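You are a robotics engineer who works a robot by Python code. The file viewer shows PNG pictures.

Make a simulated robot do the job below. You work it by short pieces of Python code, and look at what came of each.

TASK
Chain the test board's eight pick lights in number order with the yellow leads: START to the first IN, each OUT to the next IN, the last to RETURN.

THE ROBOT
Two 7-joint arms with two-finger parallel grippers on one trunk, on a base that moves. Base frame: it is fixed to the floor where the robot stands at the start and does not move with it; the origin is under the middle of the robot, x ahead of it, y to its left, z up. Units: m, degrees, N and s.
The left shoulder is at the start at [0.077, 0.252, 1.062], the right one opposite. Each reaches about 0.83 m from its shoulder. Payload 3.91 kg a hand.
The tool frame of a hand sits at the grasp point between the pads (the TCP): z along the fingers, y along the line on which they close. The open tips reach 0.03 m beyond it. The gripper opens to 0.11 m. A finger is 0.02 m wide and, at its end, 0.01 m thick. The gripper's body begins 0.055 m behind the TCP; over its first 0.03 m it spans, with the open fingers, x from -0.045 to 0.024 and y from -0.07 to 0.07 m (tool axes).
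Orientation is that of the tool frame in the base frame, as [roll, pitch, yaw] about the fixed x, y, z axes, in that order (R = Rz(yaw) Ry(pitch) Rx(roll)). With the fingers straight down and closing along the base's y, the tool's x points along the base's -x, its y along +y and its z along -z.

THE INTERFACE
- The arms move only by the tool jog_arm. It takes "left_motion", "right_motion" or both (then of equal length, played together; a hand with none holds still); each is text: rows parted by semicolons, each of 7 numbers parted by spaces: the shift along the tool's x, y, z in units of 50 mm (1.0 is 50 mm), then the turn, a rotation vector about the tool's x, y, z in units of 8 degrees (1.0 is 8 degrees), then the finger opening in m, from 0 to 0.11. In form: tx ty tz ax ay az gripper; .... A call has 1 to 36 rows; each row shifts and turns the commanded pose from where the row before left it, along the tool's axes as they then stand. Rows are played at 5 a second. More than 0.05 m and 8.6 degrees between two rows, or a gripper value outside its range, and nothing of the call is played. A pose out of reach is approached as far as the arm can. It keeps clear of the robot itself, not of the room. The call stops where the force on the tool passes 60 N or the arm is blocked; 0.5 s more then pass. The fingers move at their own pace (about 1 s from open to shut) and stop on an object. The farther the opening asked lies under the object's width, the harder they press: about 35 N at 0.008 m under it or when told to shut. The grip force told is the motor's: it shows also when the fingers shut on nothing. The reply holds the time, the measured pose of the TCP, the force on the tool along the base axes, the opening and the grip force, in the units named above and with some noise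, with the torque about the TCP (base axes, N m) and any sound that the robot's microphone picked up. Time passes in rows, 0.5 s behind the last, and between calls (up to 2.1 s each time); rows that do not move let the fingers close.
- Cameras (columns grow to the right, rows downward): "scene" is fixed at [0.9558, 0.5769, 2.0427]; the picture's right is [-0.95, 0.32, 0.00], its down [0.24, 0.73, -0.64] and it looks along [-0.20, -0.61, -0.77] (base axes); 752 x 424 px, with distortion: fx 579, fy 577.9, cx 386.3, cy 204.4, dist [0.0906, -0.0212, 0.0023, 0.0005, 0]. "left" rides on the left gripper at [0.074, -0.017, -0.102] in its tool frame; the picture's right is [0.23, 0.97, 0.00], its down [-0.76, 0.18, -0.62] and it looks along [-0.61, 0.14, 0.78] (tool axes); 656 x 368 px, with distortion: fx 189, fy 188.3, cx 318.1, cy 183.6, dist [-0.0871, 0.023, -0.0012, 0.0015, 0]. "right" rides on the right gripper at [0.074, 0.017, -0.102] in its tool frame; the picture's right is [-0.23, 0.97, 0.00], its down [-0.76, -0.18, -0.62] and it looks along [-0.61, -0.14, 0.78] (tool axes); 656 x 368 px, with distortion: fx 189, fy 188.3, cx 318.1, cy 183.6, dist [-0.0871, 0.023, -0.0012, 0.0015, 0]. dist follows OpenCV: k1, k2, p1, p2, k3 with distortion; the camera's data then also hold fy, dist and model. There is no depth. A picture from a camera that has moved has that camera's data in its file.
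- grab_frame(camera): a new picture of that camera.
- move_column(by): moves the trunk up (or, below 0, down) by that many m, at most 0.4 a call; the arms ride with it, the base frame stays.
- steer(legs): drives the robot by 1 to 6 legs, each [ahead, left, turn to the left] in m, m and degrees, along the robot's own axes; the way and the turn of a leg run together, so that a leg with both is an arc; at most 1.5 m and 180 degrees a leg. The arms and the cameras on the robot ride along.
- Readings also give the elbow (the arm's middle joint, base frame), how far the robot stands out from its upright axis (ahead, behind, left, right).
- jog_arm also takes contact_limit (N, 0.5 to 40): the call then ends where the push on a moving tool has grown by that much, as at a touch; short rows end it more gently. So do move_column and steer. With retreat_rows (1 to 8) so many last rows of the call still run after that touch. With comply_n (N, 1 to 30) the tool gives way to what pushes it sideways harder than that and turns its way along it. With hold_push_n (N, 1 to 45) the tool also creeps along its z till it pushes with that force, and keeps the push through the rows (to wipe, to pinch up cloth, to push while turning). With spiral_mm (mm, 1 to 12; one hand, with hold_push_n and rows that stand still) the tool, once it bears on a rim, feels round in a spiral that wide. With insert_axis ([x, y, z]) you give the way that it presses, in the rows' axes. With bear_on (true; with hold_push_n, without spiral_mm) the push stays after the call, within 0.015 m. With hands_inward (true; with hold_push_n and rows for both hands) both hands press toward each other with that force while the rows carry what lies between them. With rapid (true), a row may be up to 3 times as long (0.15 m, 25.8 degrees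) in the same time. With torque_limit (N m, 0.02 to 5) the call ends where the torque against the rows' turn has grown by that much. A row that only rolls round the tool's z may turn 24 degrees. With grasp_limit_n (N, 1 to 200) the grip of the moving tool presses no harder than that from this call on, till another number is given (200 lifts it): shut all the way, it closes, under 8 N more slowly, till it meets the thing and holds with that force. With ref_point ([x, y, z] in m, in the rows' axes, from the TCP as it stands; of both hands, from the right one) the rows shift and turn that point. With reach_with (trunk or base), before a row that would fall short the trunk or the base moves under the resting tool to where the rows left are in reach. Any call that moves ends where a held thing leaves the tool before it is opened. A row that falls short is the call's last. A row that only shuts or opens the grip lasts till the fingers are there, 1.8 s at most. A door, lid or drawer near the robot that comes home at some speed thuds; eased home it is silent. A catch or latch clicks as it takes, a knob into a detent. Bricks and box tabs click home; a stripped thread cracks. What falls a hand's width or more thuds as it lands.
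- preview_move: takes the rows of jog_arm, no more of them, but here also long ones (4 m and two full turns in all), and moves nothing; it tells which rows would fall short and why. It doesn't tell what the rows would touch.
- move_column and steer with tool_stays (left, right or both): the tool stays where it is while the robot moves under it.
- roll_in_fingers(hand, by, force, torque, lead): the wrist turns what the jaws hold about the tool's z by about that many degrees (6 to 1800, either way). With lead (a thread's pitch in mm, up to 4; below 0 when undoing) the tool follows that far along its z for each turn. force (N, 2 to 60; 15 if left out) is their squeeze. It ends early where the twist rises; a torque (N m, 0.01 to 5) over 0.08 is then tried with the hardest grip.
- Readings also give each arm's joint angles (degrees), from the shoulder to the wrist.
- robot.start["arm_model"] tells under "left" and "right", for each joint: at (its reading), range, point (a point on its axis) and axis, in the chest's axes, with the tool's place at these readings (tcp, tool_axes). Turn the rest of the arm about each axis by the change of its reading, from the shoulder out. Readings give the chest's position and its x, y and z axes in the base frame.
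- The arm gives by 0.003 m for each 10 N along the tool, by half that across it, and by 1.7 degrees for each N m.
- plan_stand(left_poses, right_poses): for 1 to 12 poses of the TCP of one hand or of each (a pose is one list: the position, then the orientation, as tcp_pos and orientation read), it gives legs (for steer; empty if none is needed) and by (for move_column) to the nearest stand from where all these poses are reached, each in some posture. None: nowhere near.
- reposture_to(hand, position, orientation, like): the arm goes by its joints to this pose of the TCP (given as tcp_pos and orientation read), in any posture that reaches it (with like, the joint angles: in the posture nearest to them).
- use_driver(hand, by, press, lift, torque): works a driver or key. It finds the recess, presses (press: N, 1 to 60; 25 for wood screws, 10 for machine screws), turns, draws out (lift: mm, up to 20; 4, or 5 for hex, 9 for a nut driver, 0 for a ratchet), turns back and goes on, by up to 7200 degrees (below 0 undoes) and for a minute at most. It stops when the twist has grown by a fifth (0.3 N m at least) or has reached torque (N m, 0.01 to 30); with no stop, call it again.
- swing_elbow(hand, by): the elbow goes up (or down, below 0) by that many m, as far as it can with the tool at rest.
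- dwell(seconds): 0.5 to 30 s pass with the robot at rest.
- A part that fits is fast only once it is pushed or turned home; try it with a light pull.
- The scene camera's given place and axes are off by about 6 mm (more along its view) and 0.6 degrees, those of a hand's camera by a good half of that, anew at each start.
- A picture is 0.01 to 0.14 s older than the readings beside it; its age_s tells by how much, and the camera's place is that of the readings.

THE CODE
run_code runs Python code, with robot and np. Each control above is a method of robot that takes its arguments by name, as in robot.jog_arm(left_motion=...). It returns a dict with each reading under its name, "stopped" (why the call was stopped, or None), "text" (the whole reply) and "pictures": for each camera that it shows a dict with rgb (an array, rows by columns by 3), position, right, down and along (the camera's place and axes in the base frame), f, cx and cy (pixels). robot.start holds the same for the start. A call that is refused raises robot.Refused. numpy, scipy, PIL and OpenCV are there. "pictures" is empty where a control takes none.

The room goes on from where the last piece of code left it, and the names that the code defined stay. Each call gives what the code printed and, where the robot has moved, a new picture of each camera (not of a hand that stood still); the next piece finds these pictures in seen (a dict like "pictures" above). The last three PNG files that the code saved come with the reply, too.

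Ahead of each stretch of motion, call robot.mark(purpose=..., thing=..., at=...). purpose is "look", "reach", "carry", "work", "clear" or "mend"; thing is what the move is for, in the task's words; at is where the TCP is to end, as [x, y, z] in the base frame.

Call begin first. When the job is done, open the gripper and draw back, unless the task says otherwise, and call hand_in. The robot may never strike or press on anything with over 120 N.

Request:
begin()

```text
The code runs in /workdir/runs/start0.
t: 0.0
left_tcp_pos: [0.5271, 0.2722, 1.0339]
left_orientation: [-179.9, 0.0, 180.0]
left_contact_force: [0.5, -0.2, -0.1]
left_wrist_torque: [0.02, 0.0, -0.01]
left_finger_gap: 0.1099
left_grip_force: 0.1
left_joint angles: [126.1, 45.1, -67.2, 94.6, 95.2, -115.2, 51.2]
left_elbow: [0.3289, 0.4678, 1.0921]
right_tcp_pos: [0.3513, -0.5066, 0.9913]
right_orientation: [180.0, 0.0, -180.0]
right_contact_force: [-0.6, 0.0, 0.0]
right_wrist_torque: [0.03, 0.02, 0.04]
right_finger_gap: 0.1099
right_grip_force: 0.1
right_joint angles: [76.4, 102.1, -29.3, 115.6, -75.3, 100.0, -160.4]
right_elbow: [0.0571, -0.5812, 1.1219]
trunk travel left (down, up): [-0.325, 0.189]
robot x, y, heading: [-0.0025, -0.0022, -0.1]
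stands out: [0.579, 0.311, 0.546, 0.649]
chest position: [0.0609, -0.0005, 1.0718]
chest axes: [[0.8457, 0.0, -0.5337], [0.0, 1.0, 0.0], [0.5337, 0.0, 0.8457]]
at 0 s; pictures: scene, right, left
```

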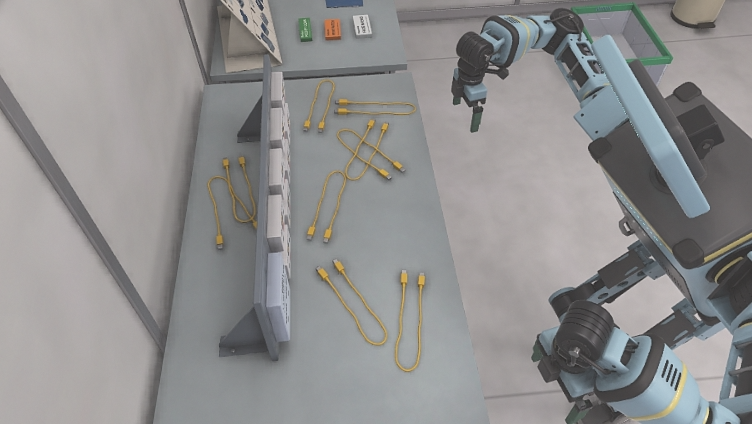

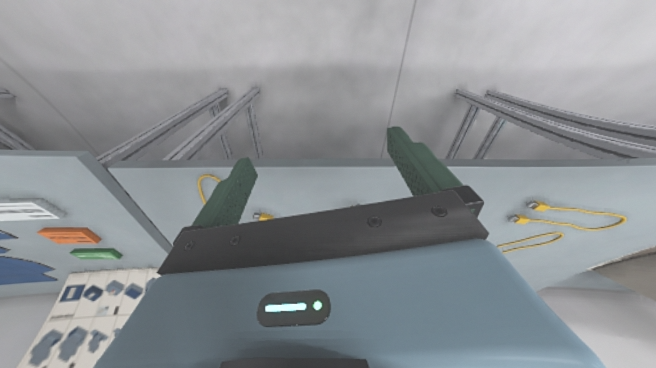

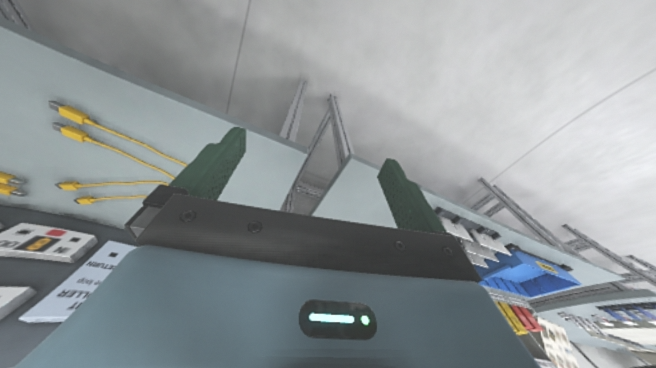

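```python
import cv2, json
from PIL import Image
S=robot.start
print(S.keys())
for k,v in S.items():
    if k not in ('pictures','text'): print(k,v)
for k,p in S['pictures'].items():
    print(k,{a:b for a,b in p.items() if a!='rgb'})
def save(img,name,crop=None,s=3):
    if crop: x0,y0,x1,y1=crop; img=img[y0:y1,x0:x1]
    im=cv2.resize(img,None,fx=s,fy=s,interpolation=cv2.INTER_CUBIC)
    Image.fromarray(im).save(name)
sc=S['pictures']['scene']['rgb']
save(sc,'a.png',(180,40,480,400),4)
save(S['pictures']['left']['rgb'],'b.png',(0,0,328,368),4)
```

```text
dict_keys(['stopped', 'text', 't', 'left_tcp_pos', 'left_orientation', 'left_contact_force', 'left_wrist_torque', 'left_finger_gap', 'left_grip_force', 'left_joint angles', 'left_elbow', 'right_tcp_pos', 'right_orientation', 'right_contact_force', 'right_wrist_torque', 'right_finger_gap', 'right_grip_force', 'right_joint angles', 'right_elbow', 'trunk travel left (down, up)', 'robot x, y, heading', 'stands out', 'chest position', 'chest axes', 'pictures', 'arm_model'])
stopped None
t 0.0
left_tcp_pos [0.5271, 0.2722, 1.0339]
left_orientation [-179.9, 0.0, 180.0]
left_contact_force [0.5, -0.2, -0.1]
left_wrist_torque [0.02, 0.0, -0.01]
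left_finger_gap 0.1099
left_grip_force 0.1
left_joint angles [126.1, 45.1, -67.2, 94.6, 95.2, -115.2, 51.2]
left_elbow [0.3289, 0.4678, 1.0921]
right_tcp_pos [0.3513, -0.5066, 0.9913]
right_orientation [180.0, 0.0, -180.0]
right_contact_force [-0.6, 0.0, 0.0]
right_wrist_torque [0.03, 0.02, 0.04]
right_finger_gap 0.1099
right_grip_force 0.1
right_joint angles [76.4, 102.1, -29.3, 115.6, -75.3, 100.0, -160.4]
right_elbow [0.0571, -0.5812, 1.1219]
trunk travel left (down, up) [-0.325, 0.189]
robot x, y, heading [-0.0025, -0.0022, -0.1]
stands out [0.579, 0.311, 0.546, 0.649]
chest position [0.0609, -0.0005, 1.0718]
chest axes [[0.8457, 0.0, -0.5337], [0.0, 1.0, 0.0], [0.5337, 0.0, 0.8457]]
arm_model {'left': {'at': [126.13, 45.14, -67.23, 94.56, 95.19, -115.17, 51.16], 'range': [[-66.0, 170.0], [-23.0, 147.0], [-147.0, 147.0], [2.0, 144.0], [-164.0, 164.0], [-115.0, 115.0], [-172.0, 172.0]], 'point': [[0.02, 0.182, 0.0], [0.02, 0.252, 0.0], [0.0769, 0.3228, 0.0415], [0.2186, 0.4684, 0.1593], [0.2613, 0.4188, 0.2386], [0.3142, 0.2716, 0.377], [0.3435, 0.2716, 0.3305]], 'axis': [[0.0, -1.0, 0.0], [-0.5896, 0.0, 0.8077], [-0.5697, -0.7089, -0.4159], [0.7652, -0.2731, -0.583], [-0.2534, 0.7047, -0.6627], [-0.6586, -0.6275, -0.4154], [-0.5335, 0.0001, 0.8458]], 'slides': [False, False, False, False, False, False, False], 'tcp': [0.4156, 0.2715, 0.2163], 'tool_axes': [[-0.8458, -0.0004, -0.5335], [-0.0003, 1.0, -0.0003], [0.5335, -0.0001, -0.8458]]}, 'right': {'at': [76.45, 102.07, -29.31, 115.62, -75.33, 100.01, -160.41], 'range': [[-66.0, 170.0], [-23.0, 147.0], [-147.0, 147.0], [2.0, 144.0], [-164.0, 164.0], [-115.0, 115.0], [-172.0, 172.0]], 'point': [[0.02, -0.182, 0.0], [0.02, -0.252, 0.0], [-0.0003, -0.3496, 0.0049], [-0.0276, -0.5805, 0.0384], [0.0436, -0.5758, 0.1124],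 [0.1881, -0.5068, 0.2465], [0.2175, -0.5068, 0.2]], 'axis': [[0.0, -1.0, 0.0], [-0.2344, 0.0, -0.9722], [-0.2033, -0.9779, 0.049], [-0.7142, 0.1824, 0.6757], [0.6918, 0.3305, 0.642], [-0.2836, 0.942, -0.1793], [0.5337, -0.0003, -0.8457]], 'slides': [False, False, False, False, False, False, False], 'tcp': [0.2895, -0.5068, 0.0858], 'tool_axes': [[-0.8457, -0.0003, -0.5337], [-0.0001, 1.0, -0.0004], [0.5337, -0.0003, -0.8457]]}}
scene {'position': array([0.9558, 0.5769, 2.0427]), 'right': array([-0.948 ,  0.3183,  0.    ]), 'down': array([ 0.2436,  0.7256, -0.6436]), 'along': array([-0.2048, -0.6101, -0.7654]), 'f': 579.0, 'cx': 386.3, 'cy': 204.4, 'fy': 577.9, 'dist': array([ 0.0906, -0.0212,  0.0023,  0.0005,  0.    ]), 'model': 'radial', 'age_s': 0.107}
right {'position': array([ 0.276 , -0.488 ,  1.0925]), 'right': array([2.275e-01, 9.738e-01, 4.000e-04]), 'down': array([ 0.7622, -0.1783,  0.6223]), 'along': array([ 0.606 , -0.1412, -0.7828]), 'f': 189.0, 'cx': 318.1, 'cy': 183.6, 'fy': 188.3, 'dist': array([-0.0871,  0.023 , -0.0012,  0.0015,  0.    ]), 'model': 'radial', 'age_s': 0.017}
left {'position': array([0.4528, 0.2556, 1.1341]), 'right': array([-2.265e-01,  9.741e-01,  7.000e-04]), 'down': array([0.7618, 0.1767, 0.6232]), 'along': array([ 0.6068,  0.1417, -0.7821]), 'f': 189.0, 'cx': 318.1, 'cy': 183.6, 'fy': 188.3, 'dist': array([-0.0871,  0.023 , -0.0012,  0.0015,  0.    ]), 'model': 'radial', 'age_s': 0.047}
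at 0 s; pictures: a.png, b.png
```

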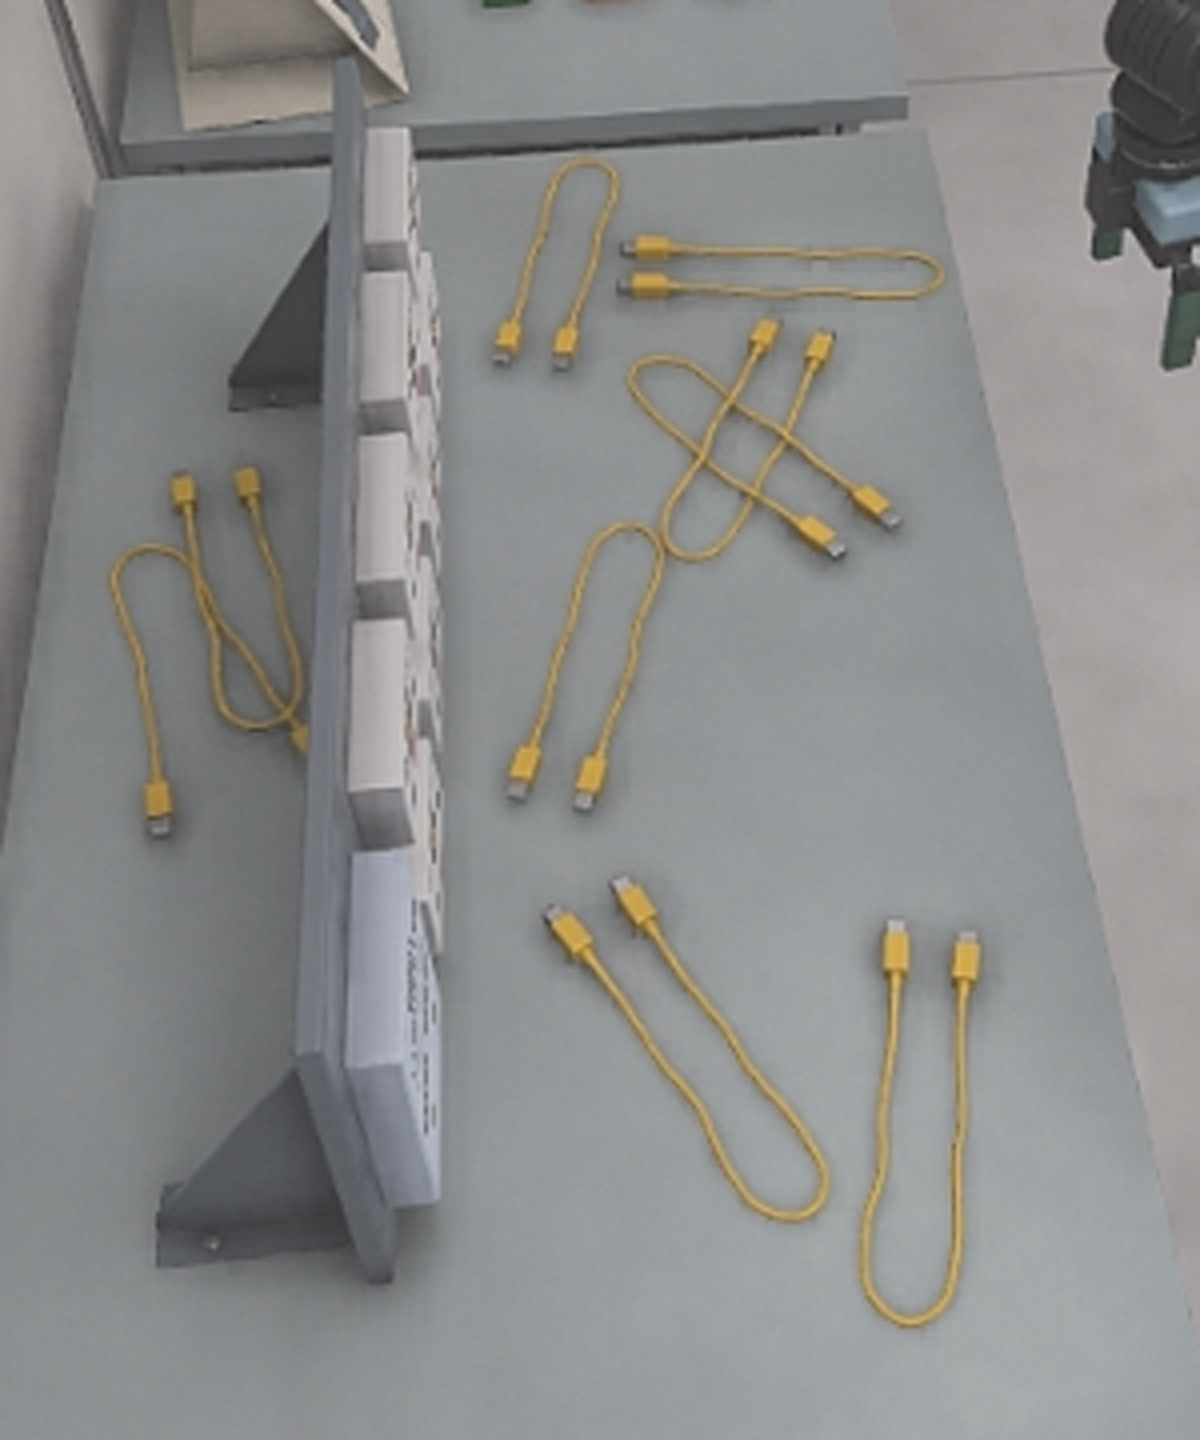

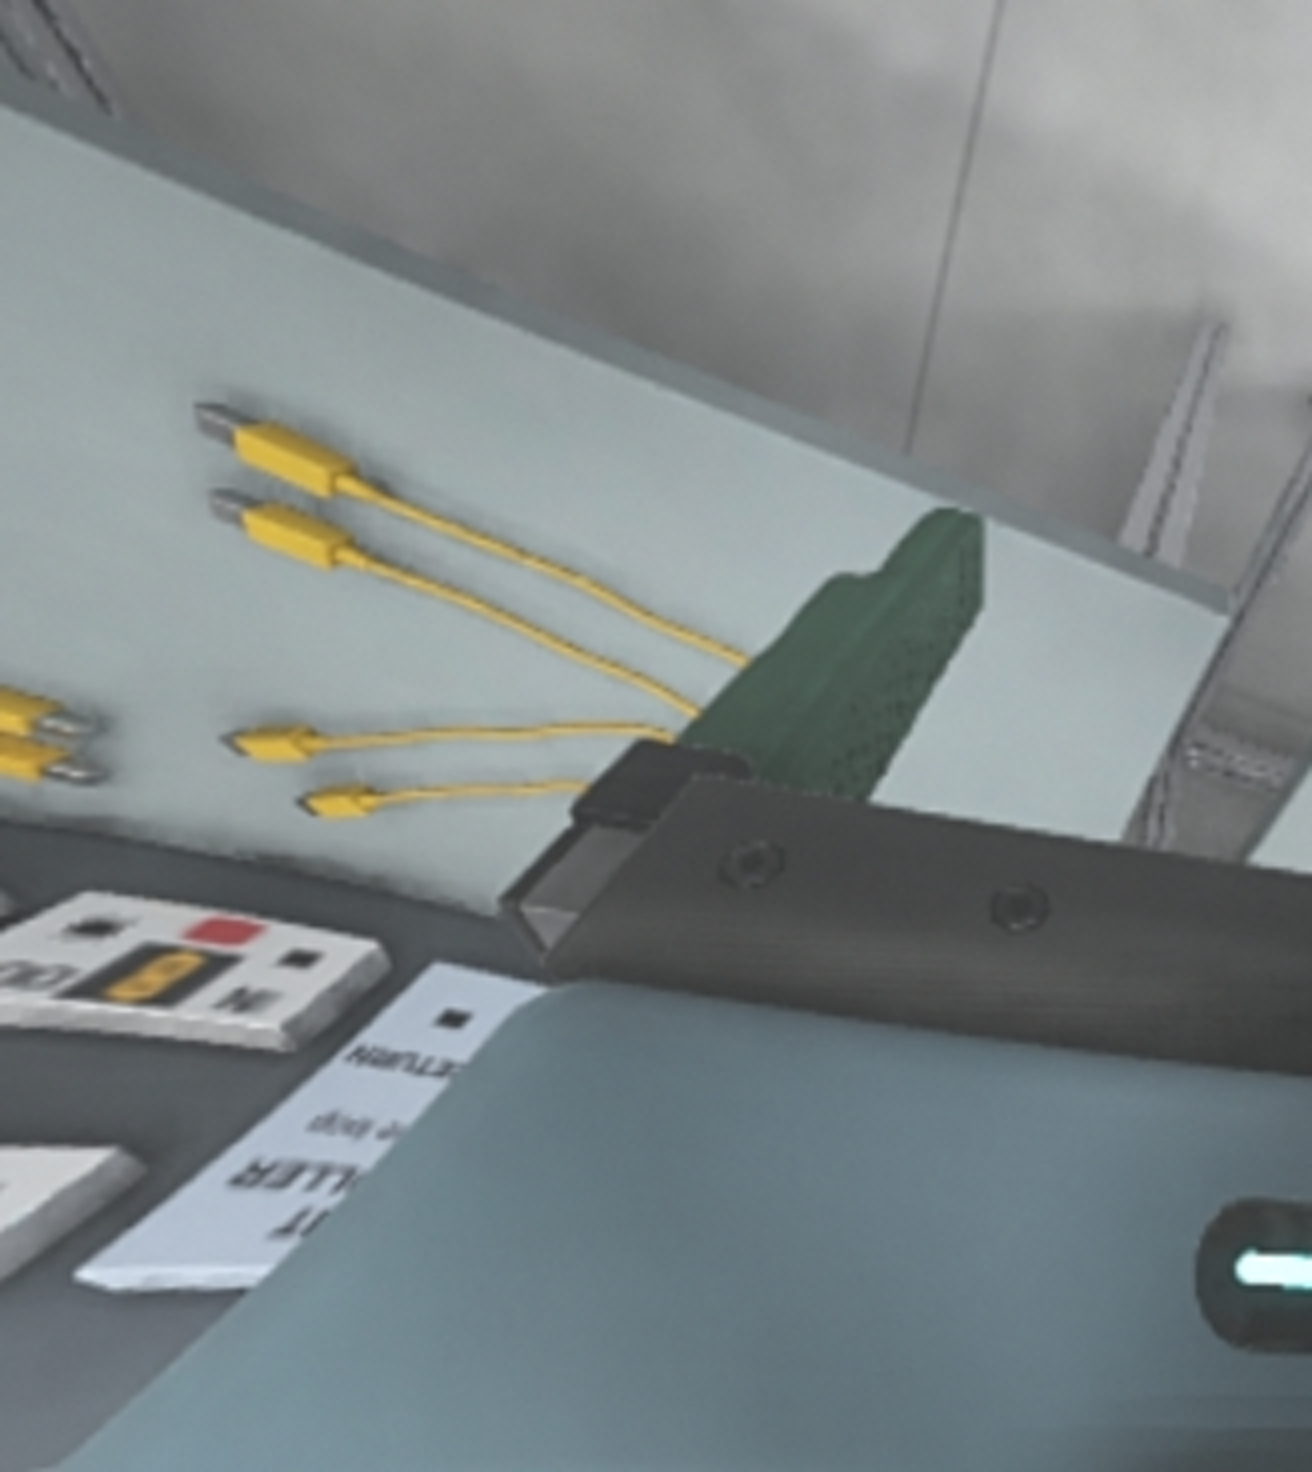

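```python
from scipy.spatial.transform import Rotation as Rot
from scipy.optimize import least_squares
np.set_printoptions(precision=4,suppress=True,linewidth=150)
def Kof(p): return np.array([[p['f'],0,p['cx']],[0,p['fy'],p['cy']],[0,0,1.]])
def Rc(p):
    M=np.array([p['right'],p['down'],p['along']]).T
    u,s,vt=np.linalg.svd(M); return u@vt
def ray(p,uv):
    n=cv2.undistortPointsIter(np.array([[uv]],float),Kof(p),np.array(p['dist'],float),None,None,(cv2.TERM_CRITERIA_COUNT|cv2.TERM_CRITERIA_EPS,100,1e-9))[0,0]
    d=Rc(p)@np.array([n[0],n[1],1.]); return np.array(p['position'],float),d/np.linalg.norm(d)
def proj(p,X):
    X=np.atleast_2d(np.array(X,float)); c=(X-p['position'])@Rc(p)
    x=c[:,0]/c[:,2]; y=c[:,1]/c[:,2]; k1,k2,p1,p2,k3=p['dist']; r2=x*x+y*y
    g=1+k1*r2+k2*r2**2+k3*r2**3
    xd=x*g+2*p1*x*y+p2*(r2+2*x*x); yd=y*g+p1*(r2+2*y*y)+2*p2*x*y
    o=np.stack([p['f']*xd+p['cx'],p['fy']*yd+p['cy']],1)
    return o[0] if len(o)==1 else o
def onz(p,uv,z):
    o,d=ray(p,uv); return o+d*(z-o[2])/d[2]
def onplane(p,uv,P0,n):
    o,d=ray(p,uv); return o+d*((np.array(P0)-o)@n)/(d@n)
def tri(obs):
    A=np.zeros((3,3)); b=np.zeros(3); rs=[ray(p,uv) for p,uv in obs]
    for o,d in rs:
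        M=np.eye(3)-np.outer(d,d); A+=M; b+=M@o
    X=np.linalg.solve(A,b)
    return X,[round(float(np.linalg.norm(np.cross(X-o,d))),4) for o,d in rs]
P0=S['pictures']
def sa(u,v): return (180+(u+.5)/4-.5,40+(v+.5)/4-.5)
def lb(u,v): return ((u+.5)/4-.5,(v+.5)/4-.5)
for a,b in [((966,957),(290,458)),((896,953),(292,533)),((635,903),(275,743)),((571,933),(340,802))]:
    print(tri([(P0['scene'],sa(*a)),(P0['left'],lb(*b))]))
save(P0['right']['rgb'],'b.png',(440,140,656,300),6)
```

```text
(array([ 0.6311, -0.1264,  0.8383]), [0.0037, 0.0037])
(array([ 0.6694, -0.1445,  0.8381]), [0.0019, 0.0019])
(array([ 0.8116, -0.2289,  0.8401]), [0.0025, 0.0025])
(array([ 0.8547, -0.2194,  0.8413]), [0.0024, 0.0024])
at 0 s; pictures: b.png
```

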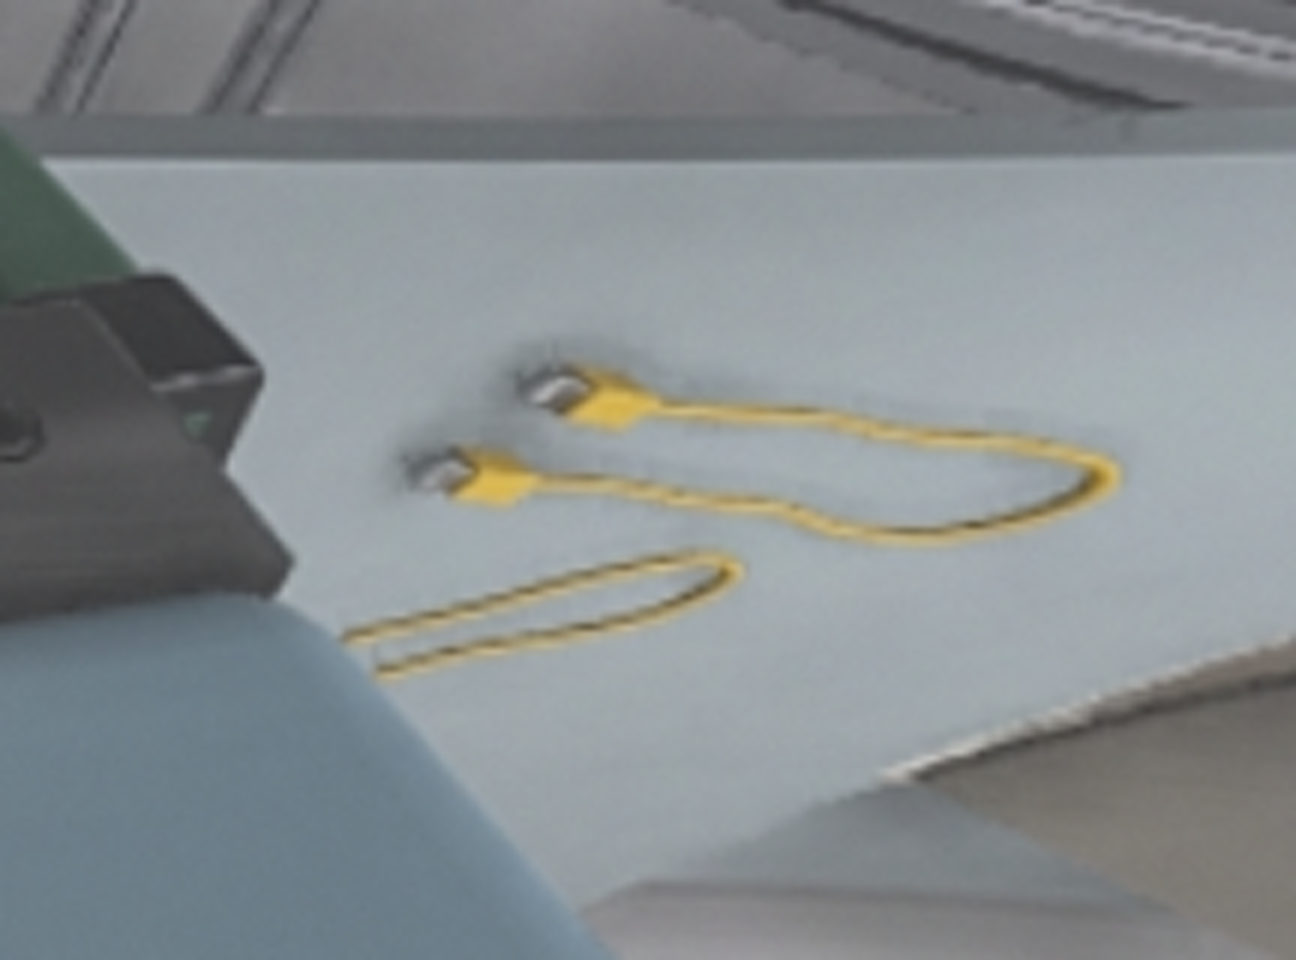

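```python
def avg_frames(cam,n=6):
    ps=[robot.grab_frame(camera=cam) for i in range(n)]
    ps=[p['pictures'][cam] for p in ps]
    q=dict(ps[-1]); q['rgb']=np.mean([p['rgb'].astype(float) for p in ps],0).round().astype(np.uint8)
    for k in ('position','right','down','along'): q[k]=np.mean([p[k] for p in ps],0)
    return q
r=robot.grab_frame(camera='scene'); print(r.keys(), r['text'])
sc0=avg_frames('scene')
def warp(p,O,ex,ey,w,h,res):
    # picture of a plane: pixel (i,j) -> O+ex*i*res+ey*j*res
    I,J=np.meshgrid(np.arange(w),np.arange(h))
    X=np.array(O)+I[...,None]*res*np.array(ex)+J[...,None]*res*np.array(ey)
    uv=proj(p,X.reshape(-1,3)).reshape(h,w,2).astype(np.float32)
    c=((X-p['position'])@Rc(p)); bad=(c[...,2]<0.01)|(np.hypot(c[...,0],c[...,1])>2.6*c[...,2])
    uv[bad]=-10
    return cv2.remap(p['rgb'],uv[...,0],uv[...,1],cv2.INTER_CUBIC)
top=warp(sc0,[1.3,0.4,0.835],[0,-1,0],[-1,0,0],1500,1100,0.001)
for i in range(0,1500,100):
    cv2.line(top,(i,0),(i,1100),(0,0,255),1); cv2.putText(top,'%.1f'%(0.4-i/1000),(i+2,14),0,.5,(255,0,0),1)
for j in range(0,1100,100):
    cv2.line(top,(0,j),(1500,j),(0,0,255),1); cv2.putText(top,'%.1f'%(1.3-j/1000),(2,j-2),0,.5,(255,0,0),1)
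Image.fromarray(top).save('a.png')
for nm,uv in dict(edgeR=(925,130),edgeL=(1200,1345),backR=(100,180),backL=(0,880),boardbotL=(392,1280),footL=(160,1265),footR=(230,410)).items():
    print(nm,onz(sc0,sa(*uv),0.83))
```

```text
dict_keys(['stopped', 'text', 'taken', 'pictures']) taken
edgeR [ 0.3667 -0.9174  0.83  ]
edgeL [0.5942 0.1362 0.83  ]
backR [ 1.0314 -1.0661  0.83  ]
backL [ 1.1799 -0.3835  0.83  ]
boardbotL [ 1.0025 -0.0403  0.83  ]
footL [ 1.1216 -0.0911  0.83  ]
footR [ 0.9764 -0.7631  0.83  ]
at 0 s; pictures: a.png
```

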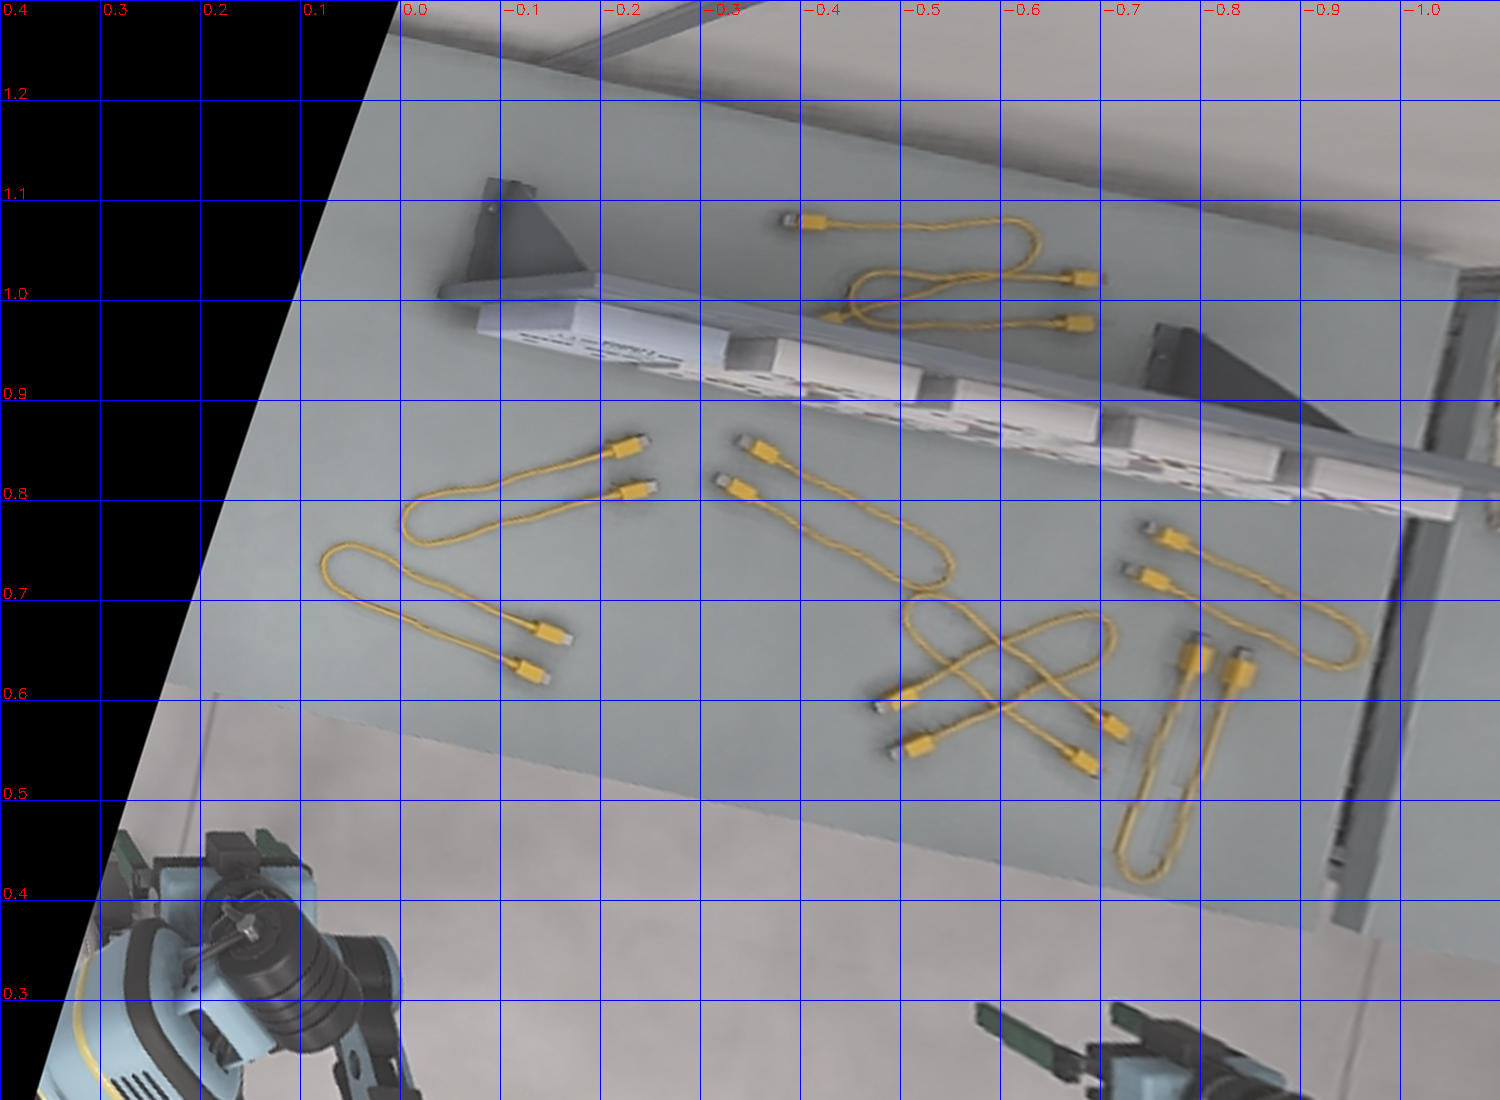

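```python
th=np.radians(-12.2)
U=np.array([np.cos(th),np.sin(th),0]); V=np.array([-np.sin(th),np.cos(th),0]); Z=np.array([0,0,1.])
B=np.array([U,V,Z]).T
def tob(X): return np.array(X)@B
def frb(b): return np.array(b)@B.T
L0=avg_frames('left'); R0=avg_frames('right')
print('top left front',tob(onplane(sc0,sa(325,1052),U*0.9885,U)))
print('top right front',tob(onplane(sc0,sa(358,60),U*0.9885,U)))
for a,b in [((403,852),(78,1277)),]:
    X,e=tri([(sc0,sa(*a)),(L0,lb(*b))]); print('ctrl top right',tob(X),e)
X,e=tri([(sc0,sa(440,958)),(L0,lb(372,940))]); print('mod bottom left',tob(X),e)
w=warp(L0,frb([0.96,0.2,1.2]),-V,-Z,1400,800,0.0005)
for i in range(0,1400,100):
    cv2.line(w,(i,0),(i,8),(0,0,255),1); cv2.putText(w,'%.2f'%(0.2-i/2000),(i+2,20),0,.5,(255,0,0),1)
for j in range(0,800,100):
    cv2.line(w,(0,j),(8,j),(0,0,255),1); cv2.putText(w,'%.2f'%(1.2-j/2000),(10,j+4),0,.5,(255,0,0),1)
Image.fromarray(w).save('a.png')
save(sc0['rgb'],'b.png',(290,245,440,305),9)
save(sc0['rgb'],'c.png',(245,55,305,350),5)
```

```text
top left front [0.9885 0.1645 1.0608]
top right front [ 0.9885 -0.6531  1.0504]
ctrl top right [0.9565 0.0351 1.0366] [0.0021, 0.0021]
mod bottom left [ 0.956  -0.002   0.8803] [0.0001, 0.0001]
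at 0 s; pictures: a.png, b.png, c.png
```

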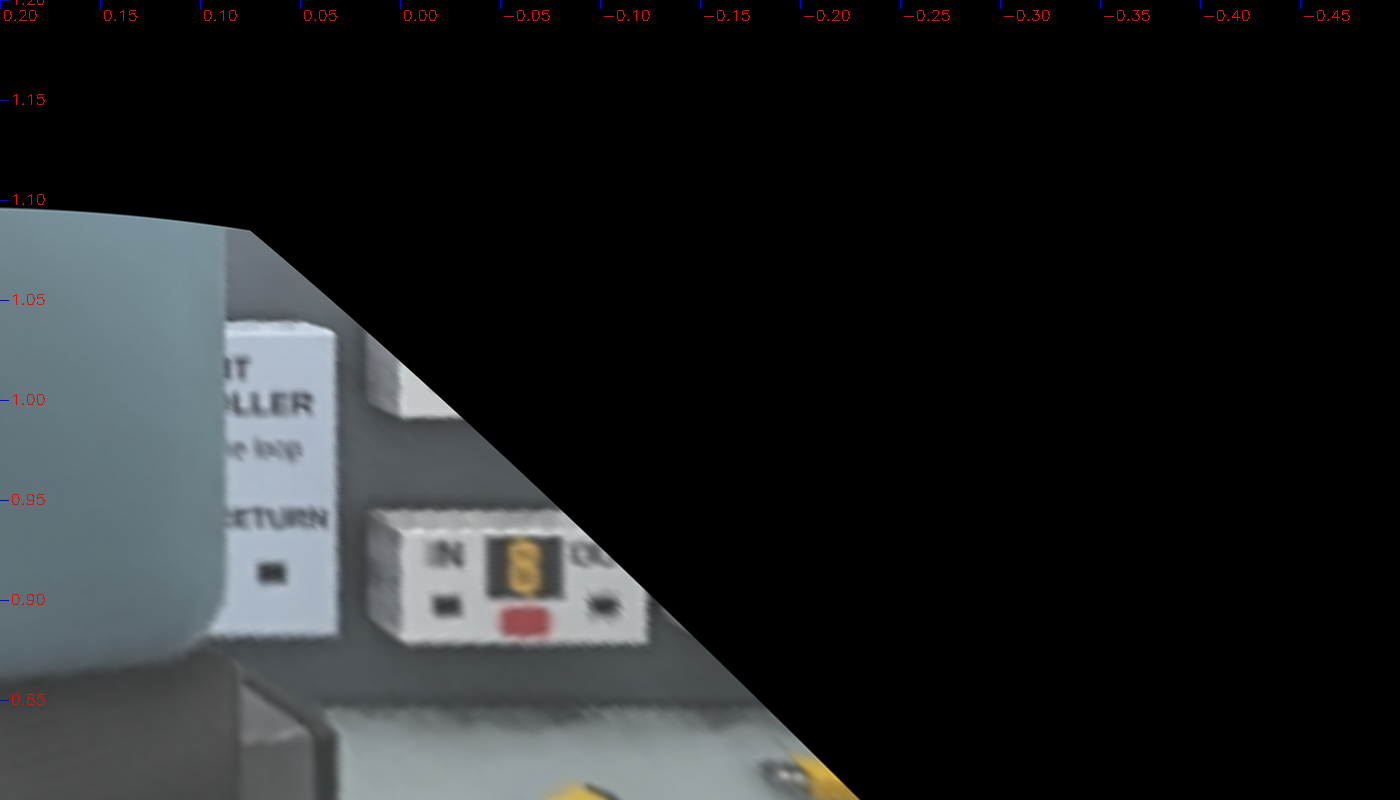

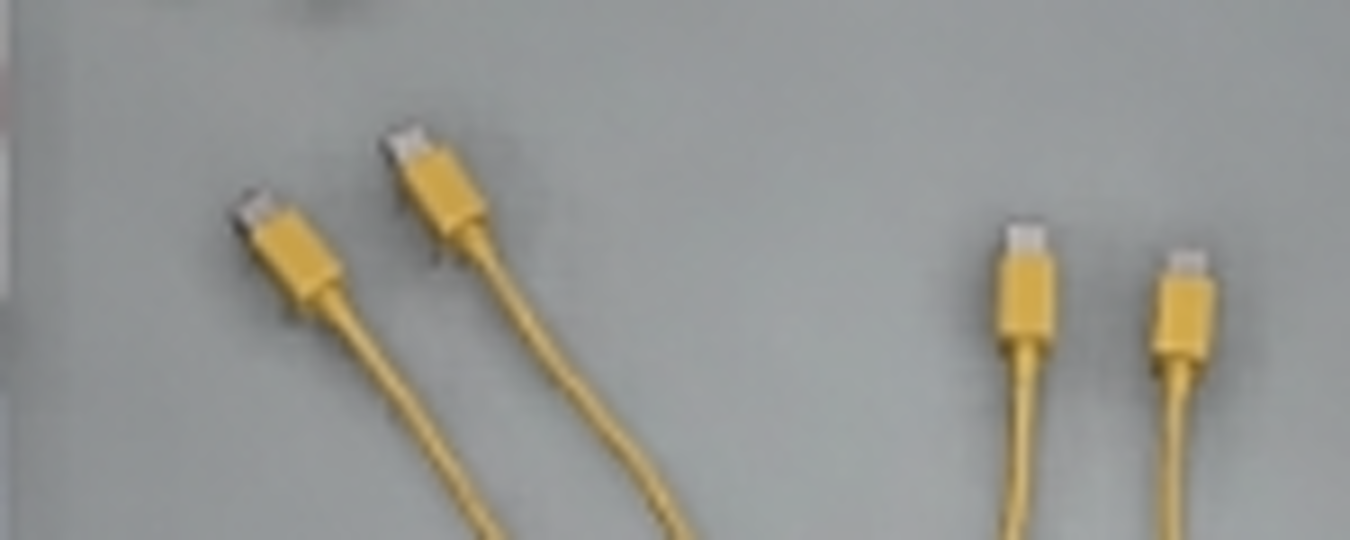

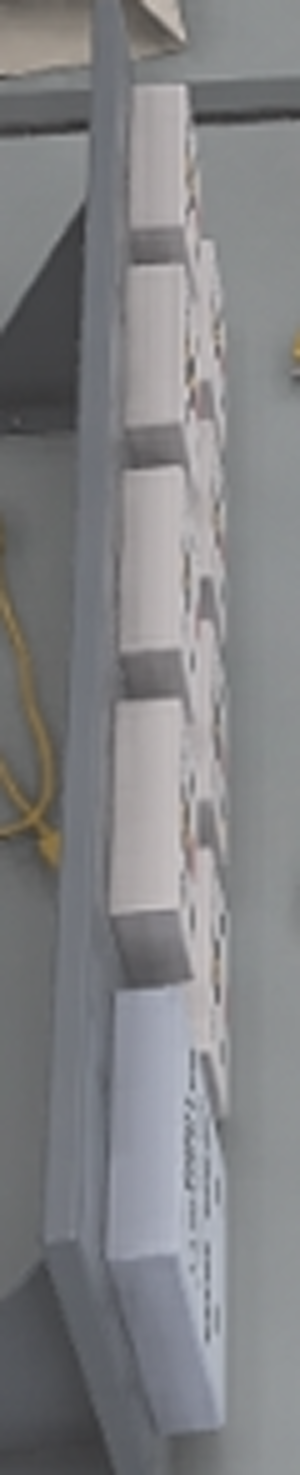

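```python
save(sc0['rgb'],'a.png',(430,0,752,424),3)
save(R0['rgb'],'b.png',None,2)
save(L0['rgb'],'c.png',None,2)
AM=S['arm_model']
def fk(h,q,cp,ca,full=False):
    m=AM[h]; R=np.eye(3); t=np.zeros(3); pts=[]
    for i in range(7):
        a=np.array(m['axis'][i]); a=a/np.linalg.norm(a); p=np.array(m['point'][i])
        pts.append(R@p+t)
        Ri=Rot.from_rotvec(a*np.radians(q[i]-m['at'][i])).as_matrix()
        t=R@(p-Ri@p)+t; R=R@Ri
    C=np.array(ca).T
    pos=C@(R@np.array(m['tcp'])+t)+cp; Rt=C@R@np.array(m['tool_axes']).T
    if full: return pos,Rt,[C@p+cp for p in pts]
    return pos,Rt
for h in ('left','right'):
    p,Rt,pts=fk(h,S[h+'_joint angles'],np.array(S['chest position']),S['chest axes'],True)
    print(p,Rt,np.array(pts),sep='\n'); print([np.linalg.norm(pts[a]-pts[b]) for a,b in ((1,3),(3,5))],np.linalg.norm(pts[5]-p))
```

```text
[0.5276 0.2706 1.0328]
[[-1.      0.0003 -0.0006]
 [ 0.0003  1.      0.0001]
 [ 0.0006  0.0001 -1.    ]]
[[0.0778 0.1815 1.0611]
 [0.0778 0.2515 1.0611]
 [0.1481 0.3223 1.0658]
 [0.3309 0.4677 1.0897]
 [0.4093 0.418  1.134 ]
 [0.5277 0.2707 1.2229]
 [0.5277 0.2707 1.1679]]
[np.float64(0.3341411023121146), np.float64(0.3086509084246027)] 0.19002119666124775
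[ 0.3514 -0.5074  0.9898]
[[-1.      0.0005 -0.0006]
 [ 0.0005  1.     -0.0001]
 [ 0.0006 -0.0001 -1.    ]]
[[ 0.0778 -0.1825  1.0611]
 [ 0.0778 -0.2525  1.0611]
 [ 0.0632 -0.3501  1.0762]
 [ 0.058  -0.581   1.1192]
 [ 0.1577 -0.5763  1.1437]
 [ 0.3516 -0.5074  1.1798]
 [ 0.3516 -0.5074  1.1248]]
[np.float64(0.33414478337221926), np.float64(0.3086547582482308)] 0.19002117035707014
at 0 s; pictures: a.png, b.png, c.png
```

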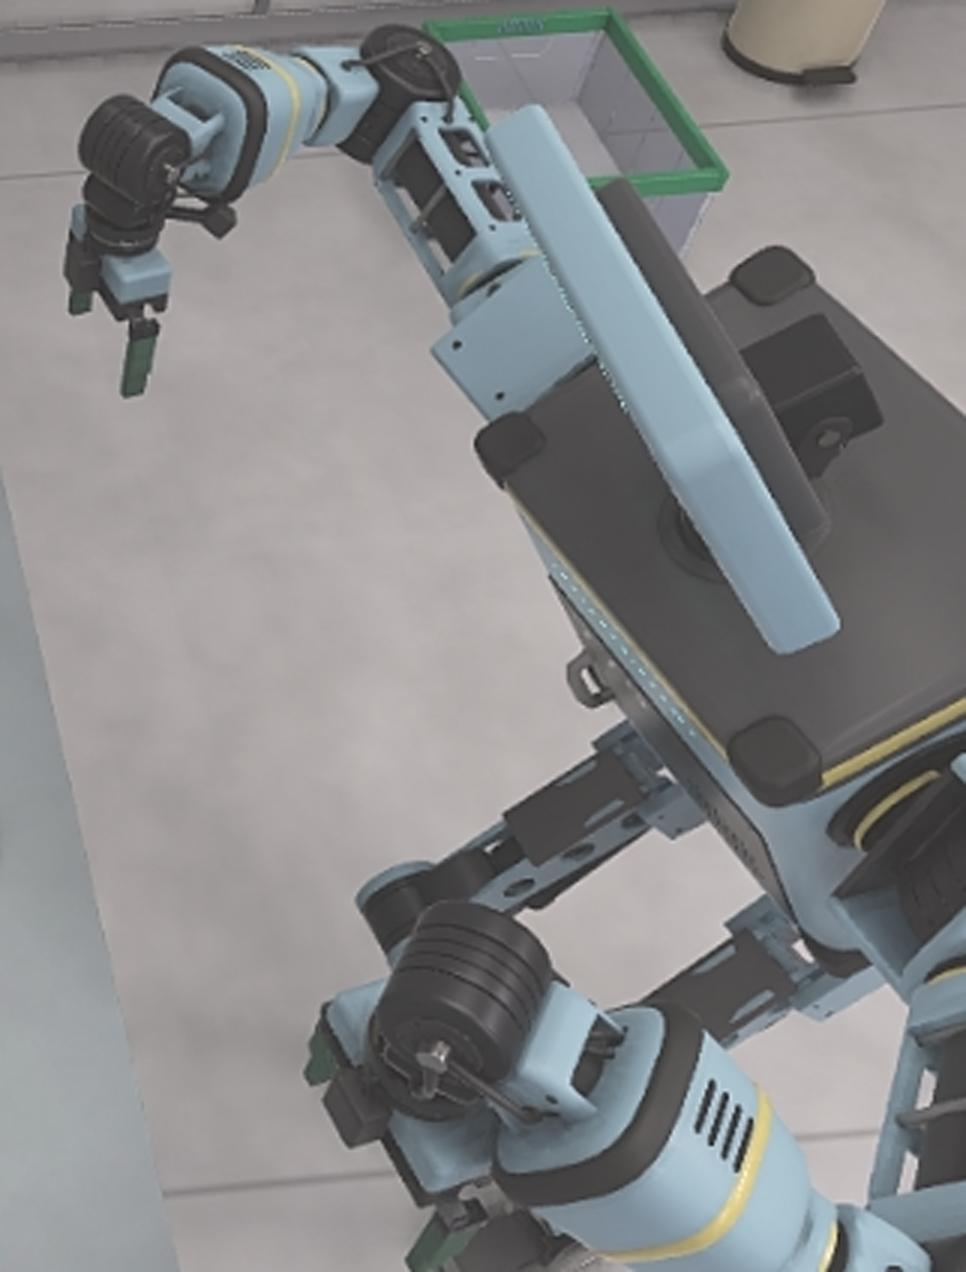

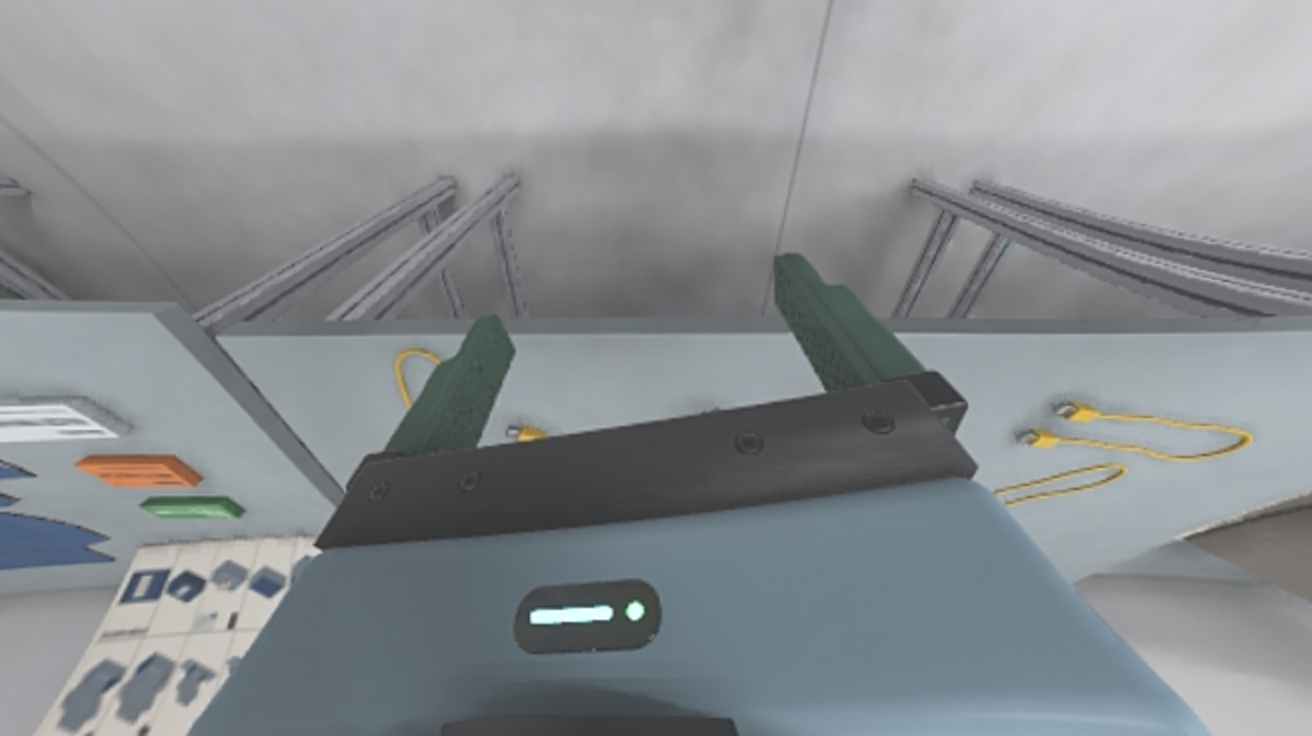

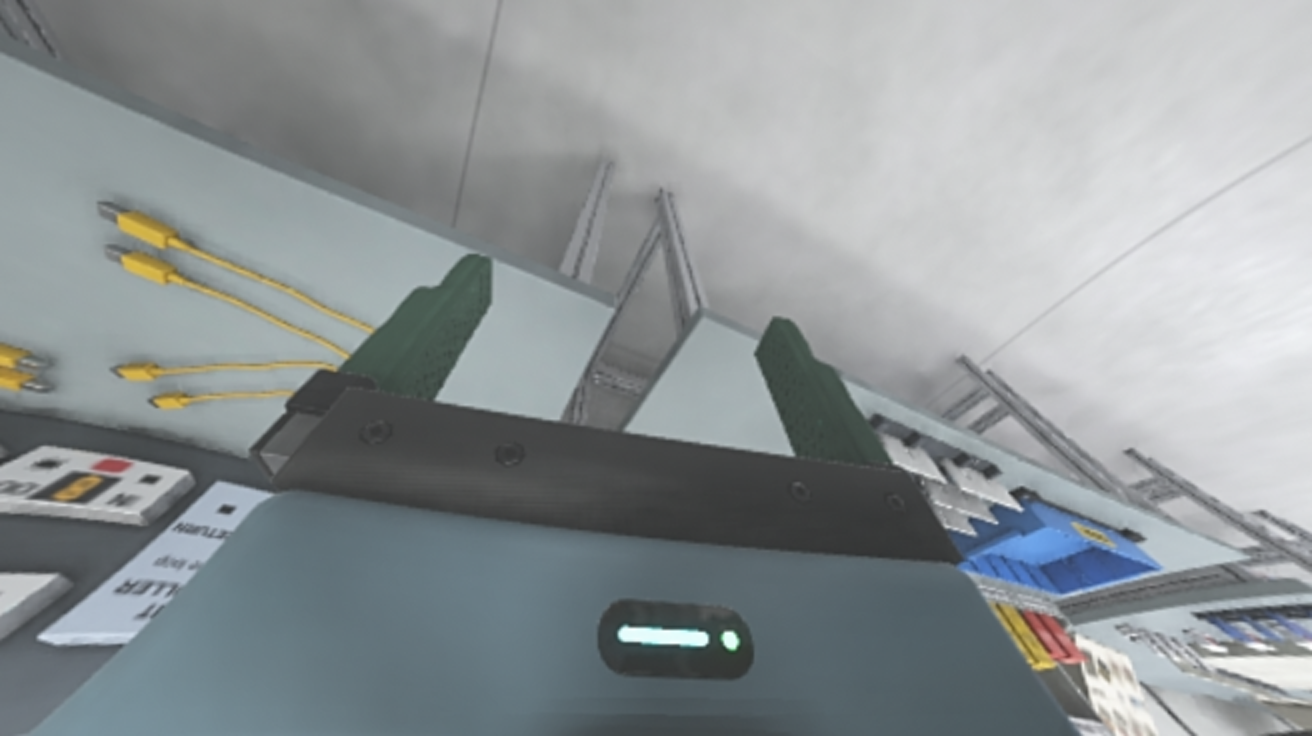

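```python
def Rtool(head,tilt,roll=0):
    # head: plug heading in bench frame (deg, 0 = into the board, + to the left); tilt from vertical toward the nose
    a=np.radians(head); t=np.radians(tilt)
    f=np.cos(a)*U+np.sin(a)*V; l=np.cross(Z,f)
    z=np.sin(t)*f-np.cos(t)*Z; x=np.cross(l,z)
    R=np.array([x,l,z]).T
    return Rot.from_rotvec(f*np.radians(roll)).as_matrix()@R
def jac(h,q,cp,ca):
    m=AM[h]; R=np.eye(3); t=np.zeros(3); pts=[]; ax=[]
    for i in range(7):
        a=np.array(m['axis'][i]); a=a/np.linalg.norm(a); p=np.array(m['point'][i])
        pts.append(R@p+t); ax.append(R@a)
        Ri=cv2.Rodrigues(a*np.radians(q[i]-m['at'][i]))[0]
        t=R@(p-Ri@p)+t; R=R@Ri
    C=np.array(ca).T
    pos=C@(R@np.array(m['tcp'])+t)+cp; Rt=C@R@np.array(m['tool_axes']).T
    pts=np.array(pts)@C.T+cp; ax=np.array(ax)@C.T
    J=np.vstack([np.cross(ax,pos-pts).T,ax.T])
    return pos,Rt,J,pts
def ik(h,p,R,q0,cp,ca,it=60,center=0.3):
    rg=np.array(AM[h]['range']); q=np.array(q0,float); mid=rg.mean(1); half=(rg[:,1]-rg[:,0])/2
    for k in range(it):
        pos,Rt,J,pts=jac(h,q,cp,ca)
        e=np.r_[p-pos,0.2*Rot.from_matrix(R@Rt.T).as_rotvec()]; J=J.copy(); J[3:]*=0.2
        Ji=J.T@np.linalg.inv(J@J.T+1e-4*np.eye(6))
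        s=(q-mid)/half; g=-s**5*center*(k<it-8)
        dq=Ji@e+(np.eye(7)-Ji@J)@g
        dq*=min(1,0.3/(np.abs(dq).max()+1e-9))
        q=np.clip(q+np.degrees(dq),rg[:,0],rg[:,1])
    pos,Rt,J,pts=jac(h,q,cp,ca)
    err=np.linalg.norm(np.r_[p-pos,0.2*Rot.from_matrix(R@Rt.T).as_rotvec()])
    return q,err,np.min(np.minimum(q-rg[:,0],rg[:,1]-q)),pts
def chest_at(bu,bv,hd=0,dz=0,tilt=32.25,dx=0.0634):
    a=th+np.radians(hd); f=np.array([np.cos(a),np.sin(a),0]); l=np.cross(Z,f); t=np.radians(tilt)
    return frb([bu,bv,0])+f*dx+Z*(1.0718+dz),[np.cos(t)*f-np.sin(t)*Z,l,np.sin(t)*f+np.cos(t)*Z]
def topb(i,j): return tob([1.3-j/1000,0.4-i/1000,0.84])
leads={'A':[((530,671),(545,678)),((552,633),(568,639))],'B':[((636,490),(655,486)),((627,447),(647,440))],
'C':[((740,490),(718,479)),((764,450),(742,440))],'D':[((918,745),(893,753)),((902,698),(877,707))],'E':[((1082,762),(1100,772)),((1113,725),(1130,735))],
'F':[((1196,660),(1202,636)),((1239,672),(1245,650))],'G':[((1155,578),(1127,567)),((1172,538),(1147,527))],'H':[((812,221),(785,220)),((830,318),(810,323))],'I':[((1080,323),(1100,323)),((1085,278),(1105,278))]}
PL={}
for k,v in leads.items():
    for n,(a,b) in enumerate(v):
        a=topb(*a); b=topb(*b); PL[k+str(n)]=(a,np.degrees(np.arctan2(b[1]-a[1],b[0]-a[0])))
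        print(k,n,a,round(PL[k+str(n)][1]))
q0={h:S[h+'_joint angles'] for h in ('left','right')}
for bu,bv in ((0.25,-0.23),):
    cp,ca=chest_at(bu,bv)
    for h in ('left','right'):
        print(h)
        items=[(k,a,hd) for k,(a,hd) in PL.items() if k[0] in 'ABCDEFG' and k[1]=='0']+[('s',np.array([0.94,v,z]),0) for v in (0.125,-0.02,-0.25,-0.41,-0.57) for z in (0.9,1.007)]
        for k,a,hd in items:
            R=Rtool(hd,42); q,e,mg,pts=ik(h,frb(a)-0.02*R[:,2],R,q0[h],cp,ca)
            if e<0.003: print(k,a,q.round(),round(mg),'elbow',tob(pts[3]))
```

```text
A 0 [0.6423 0.0059 0.84  ] -103
A 1 [ 0.6841 -0.0076  0.84  ] -98
B 0 [ 0.8416 -0.0595  0.84  ] -66
B 1 [ 0.8817 -0.0416  0.84  ] -59
C 0 [ 0.8636 -0.1611  0.84  ] 76
C 1 [ 0.9077 -0.1762  0.84  ] 78
D 0 [ 0.6519 -0.389   0.84  ] 120
D 1 [ 0.6945 -0.3634  0.84  ] 122
E 0 [ 0.67   -0.5529  0.84  ] -107
E 1 [ 0.7127 -0.5754  0.84  ] -108
F 0 [ 0.7938 -0.6428  0.84  ] -2
F 1 [ 0.7911 -0.6873  0.84  ] -3
G 0 [ 0.8652 -0.5854  0.84  ] 81
G 1 [ 0.9079 -0.5935  0.84  ] 78
H 0 [ 1.1417 -0.1747  0.84  ] 100
H 1 [ 1.0507 -0.2128  0.84  ] 116
I 0 [ 1.0986 -0.4582  0.84  ] -78
I 1 [ 1.1437 -0.4536  0.84  ] -78
left
A0 [0.6423 0.0059 0.84  ] [ 79.  73. -52. 121. 115. -72. -65.] 23 elbow [0.4305 0.333  0.9913]
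B0 [ 0.8416 -0.0595  0.84  ] [ 91.  49. -58.  99.  89. -61. -26.] 45 elbow [0.5427 0.2559 0.9524]
C0 [ 0.8636 -0.1611  0.84  ] [ 124.   -7. -108.   55.   73. -107.  135.] 8 elbow [ 0.6567 -0.0497  1.0621]
E0 [ 0.67   -0.5529  0.84  ] [106. -21. -80.  59.  91. -59. -34.] 2 elbow [ 0.6196 -0.124   0.9796]
s [0.94  0.125 0.9  ] [104.  55. -65.  94.  55. -66.  39.] 49 elbow [0.5366 0.2792 1.0067]
s [0.94  0.125 1.007] [117.  53. -65.  91.  63. -76.  35.] 39 elbow [0.5509 0.2729 1.0551]
s [ 0.94 -0.02  0.9 ] [110.  40. -74.  97.  47. -75.  57.] 40 elbow [0.6007 0.2119 1.0113]
s [ 0.94  -0.02   1.007] [123.  38. -74.  94.  58. -81.  53.] 34 elbow [0.6088 0.2061 1.0745]
s [ 0.94 -0.25  0.9 ] [117.   6. -83.  76.  43. -80.  71.] 29 elbow [0.6632 0.026  1.032 ]
s [ 0.94  -0.25   1.007] [129.   5. -81.  73.  55. -84.  67.] 28 elbow [0.6617 0.0199 1.104 ]
right
E0 [ 0.67   -0.5529  0.84  ] [ 139.   40. -122.  116.  -88.  108.   -1.] 7 elbow [ 0.5957 -0.6757  1.1222]
F0 [ 0.7938 -0.6428  0.84  ] [  83.   82.  -60.  122. -131.   56. -128.] 22 elbow [ 0.3969 -0.8075  1.0258]
s [ 0.94 -0.25  0.9 ] [ 129.   12. -100.   82. -124.   70. -101.] 35 elbow [ 0.6603 -0.5228  1.0946]
s [ 0.94  -0.25   1.007] [ 137.   12.  -94.   79. -115.   76. -109.] 33 elbow [ 0.6517 -0.5204  1.1442]
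s [ 0.94 -0.41  0.9 ] [ 125.   37.  -95.   96. -126.   67. -112.] 38 elbow [ 0.6148 -0.6568  1.0728]
s [ 0.94  -0.41   1.007] [ 134.   36.  -89.   93. -116.   75. -120.] 36 elbow [ 0.6124 -0.6515  1.1191]
s [ 0.94 -0.57  0.9 ] [ 120.   56.  -88.   95. -120.   59. -133.] 39 elbow [ 0.5421 -0.7404  1.0554]
s [ 0.94  -0.57   1.007] [ 129.   54.  -83.   92. -112.   70. -139.] 33 elbow [ 0.5476 -0.7339  1.0924]
at 0 s; pictures: none, as the robot has not moved
```

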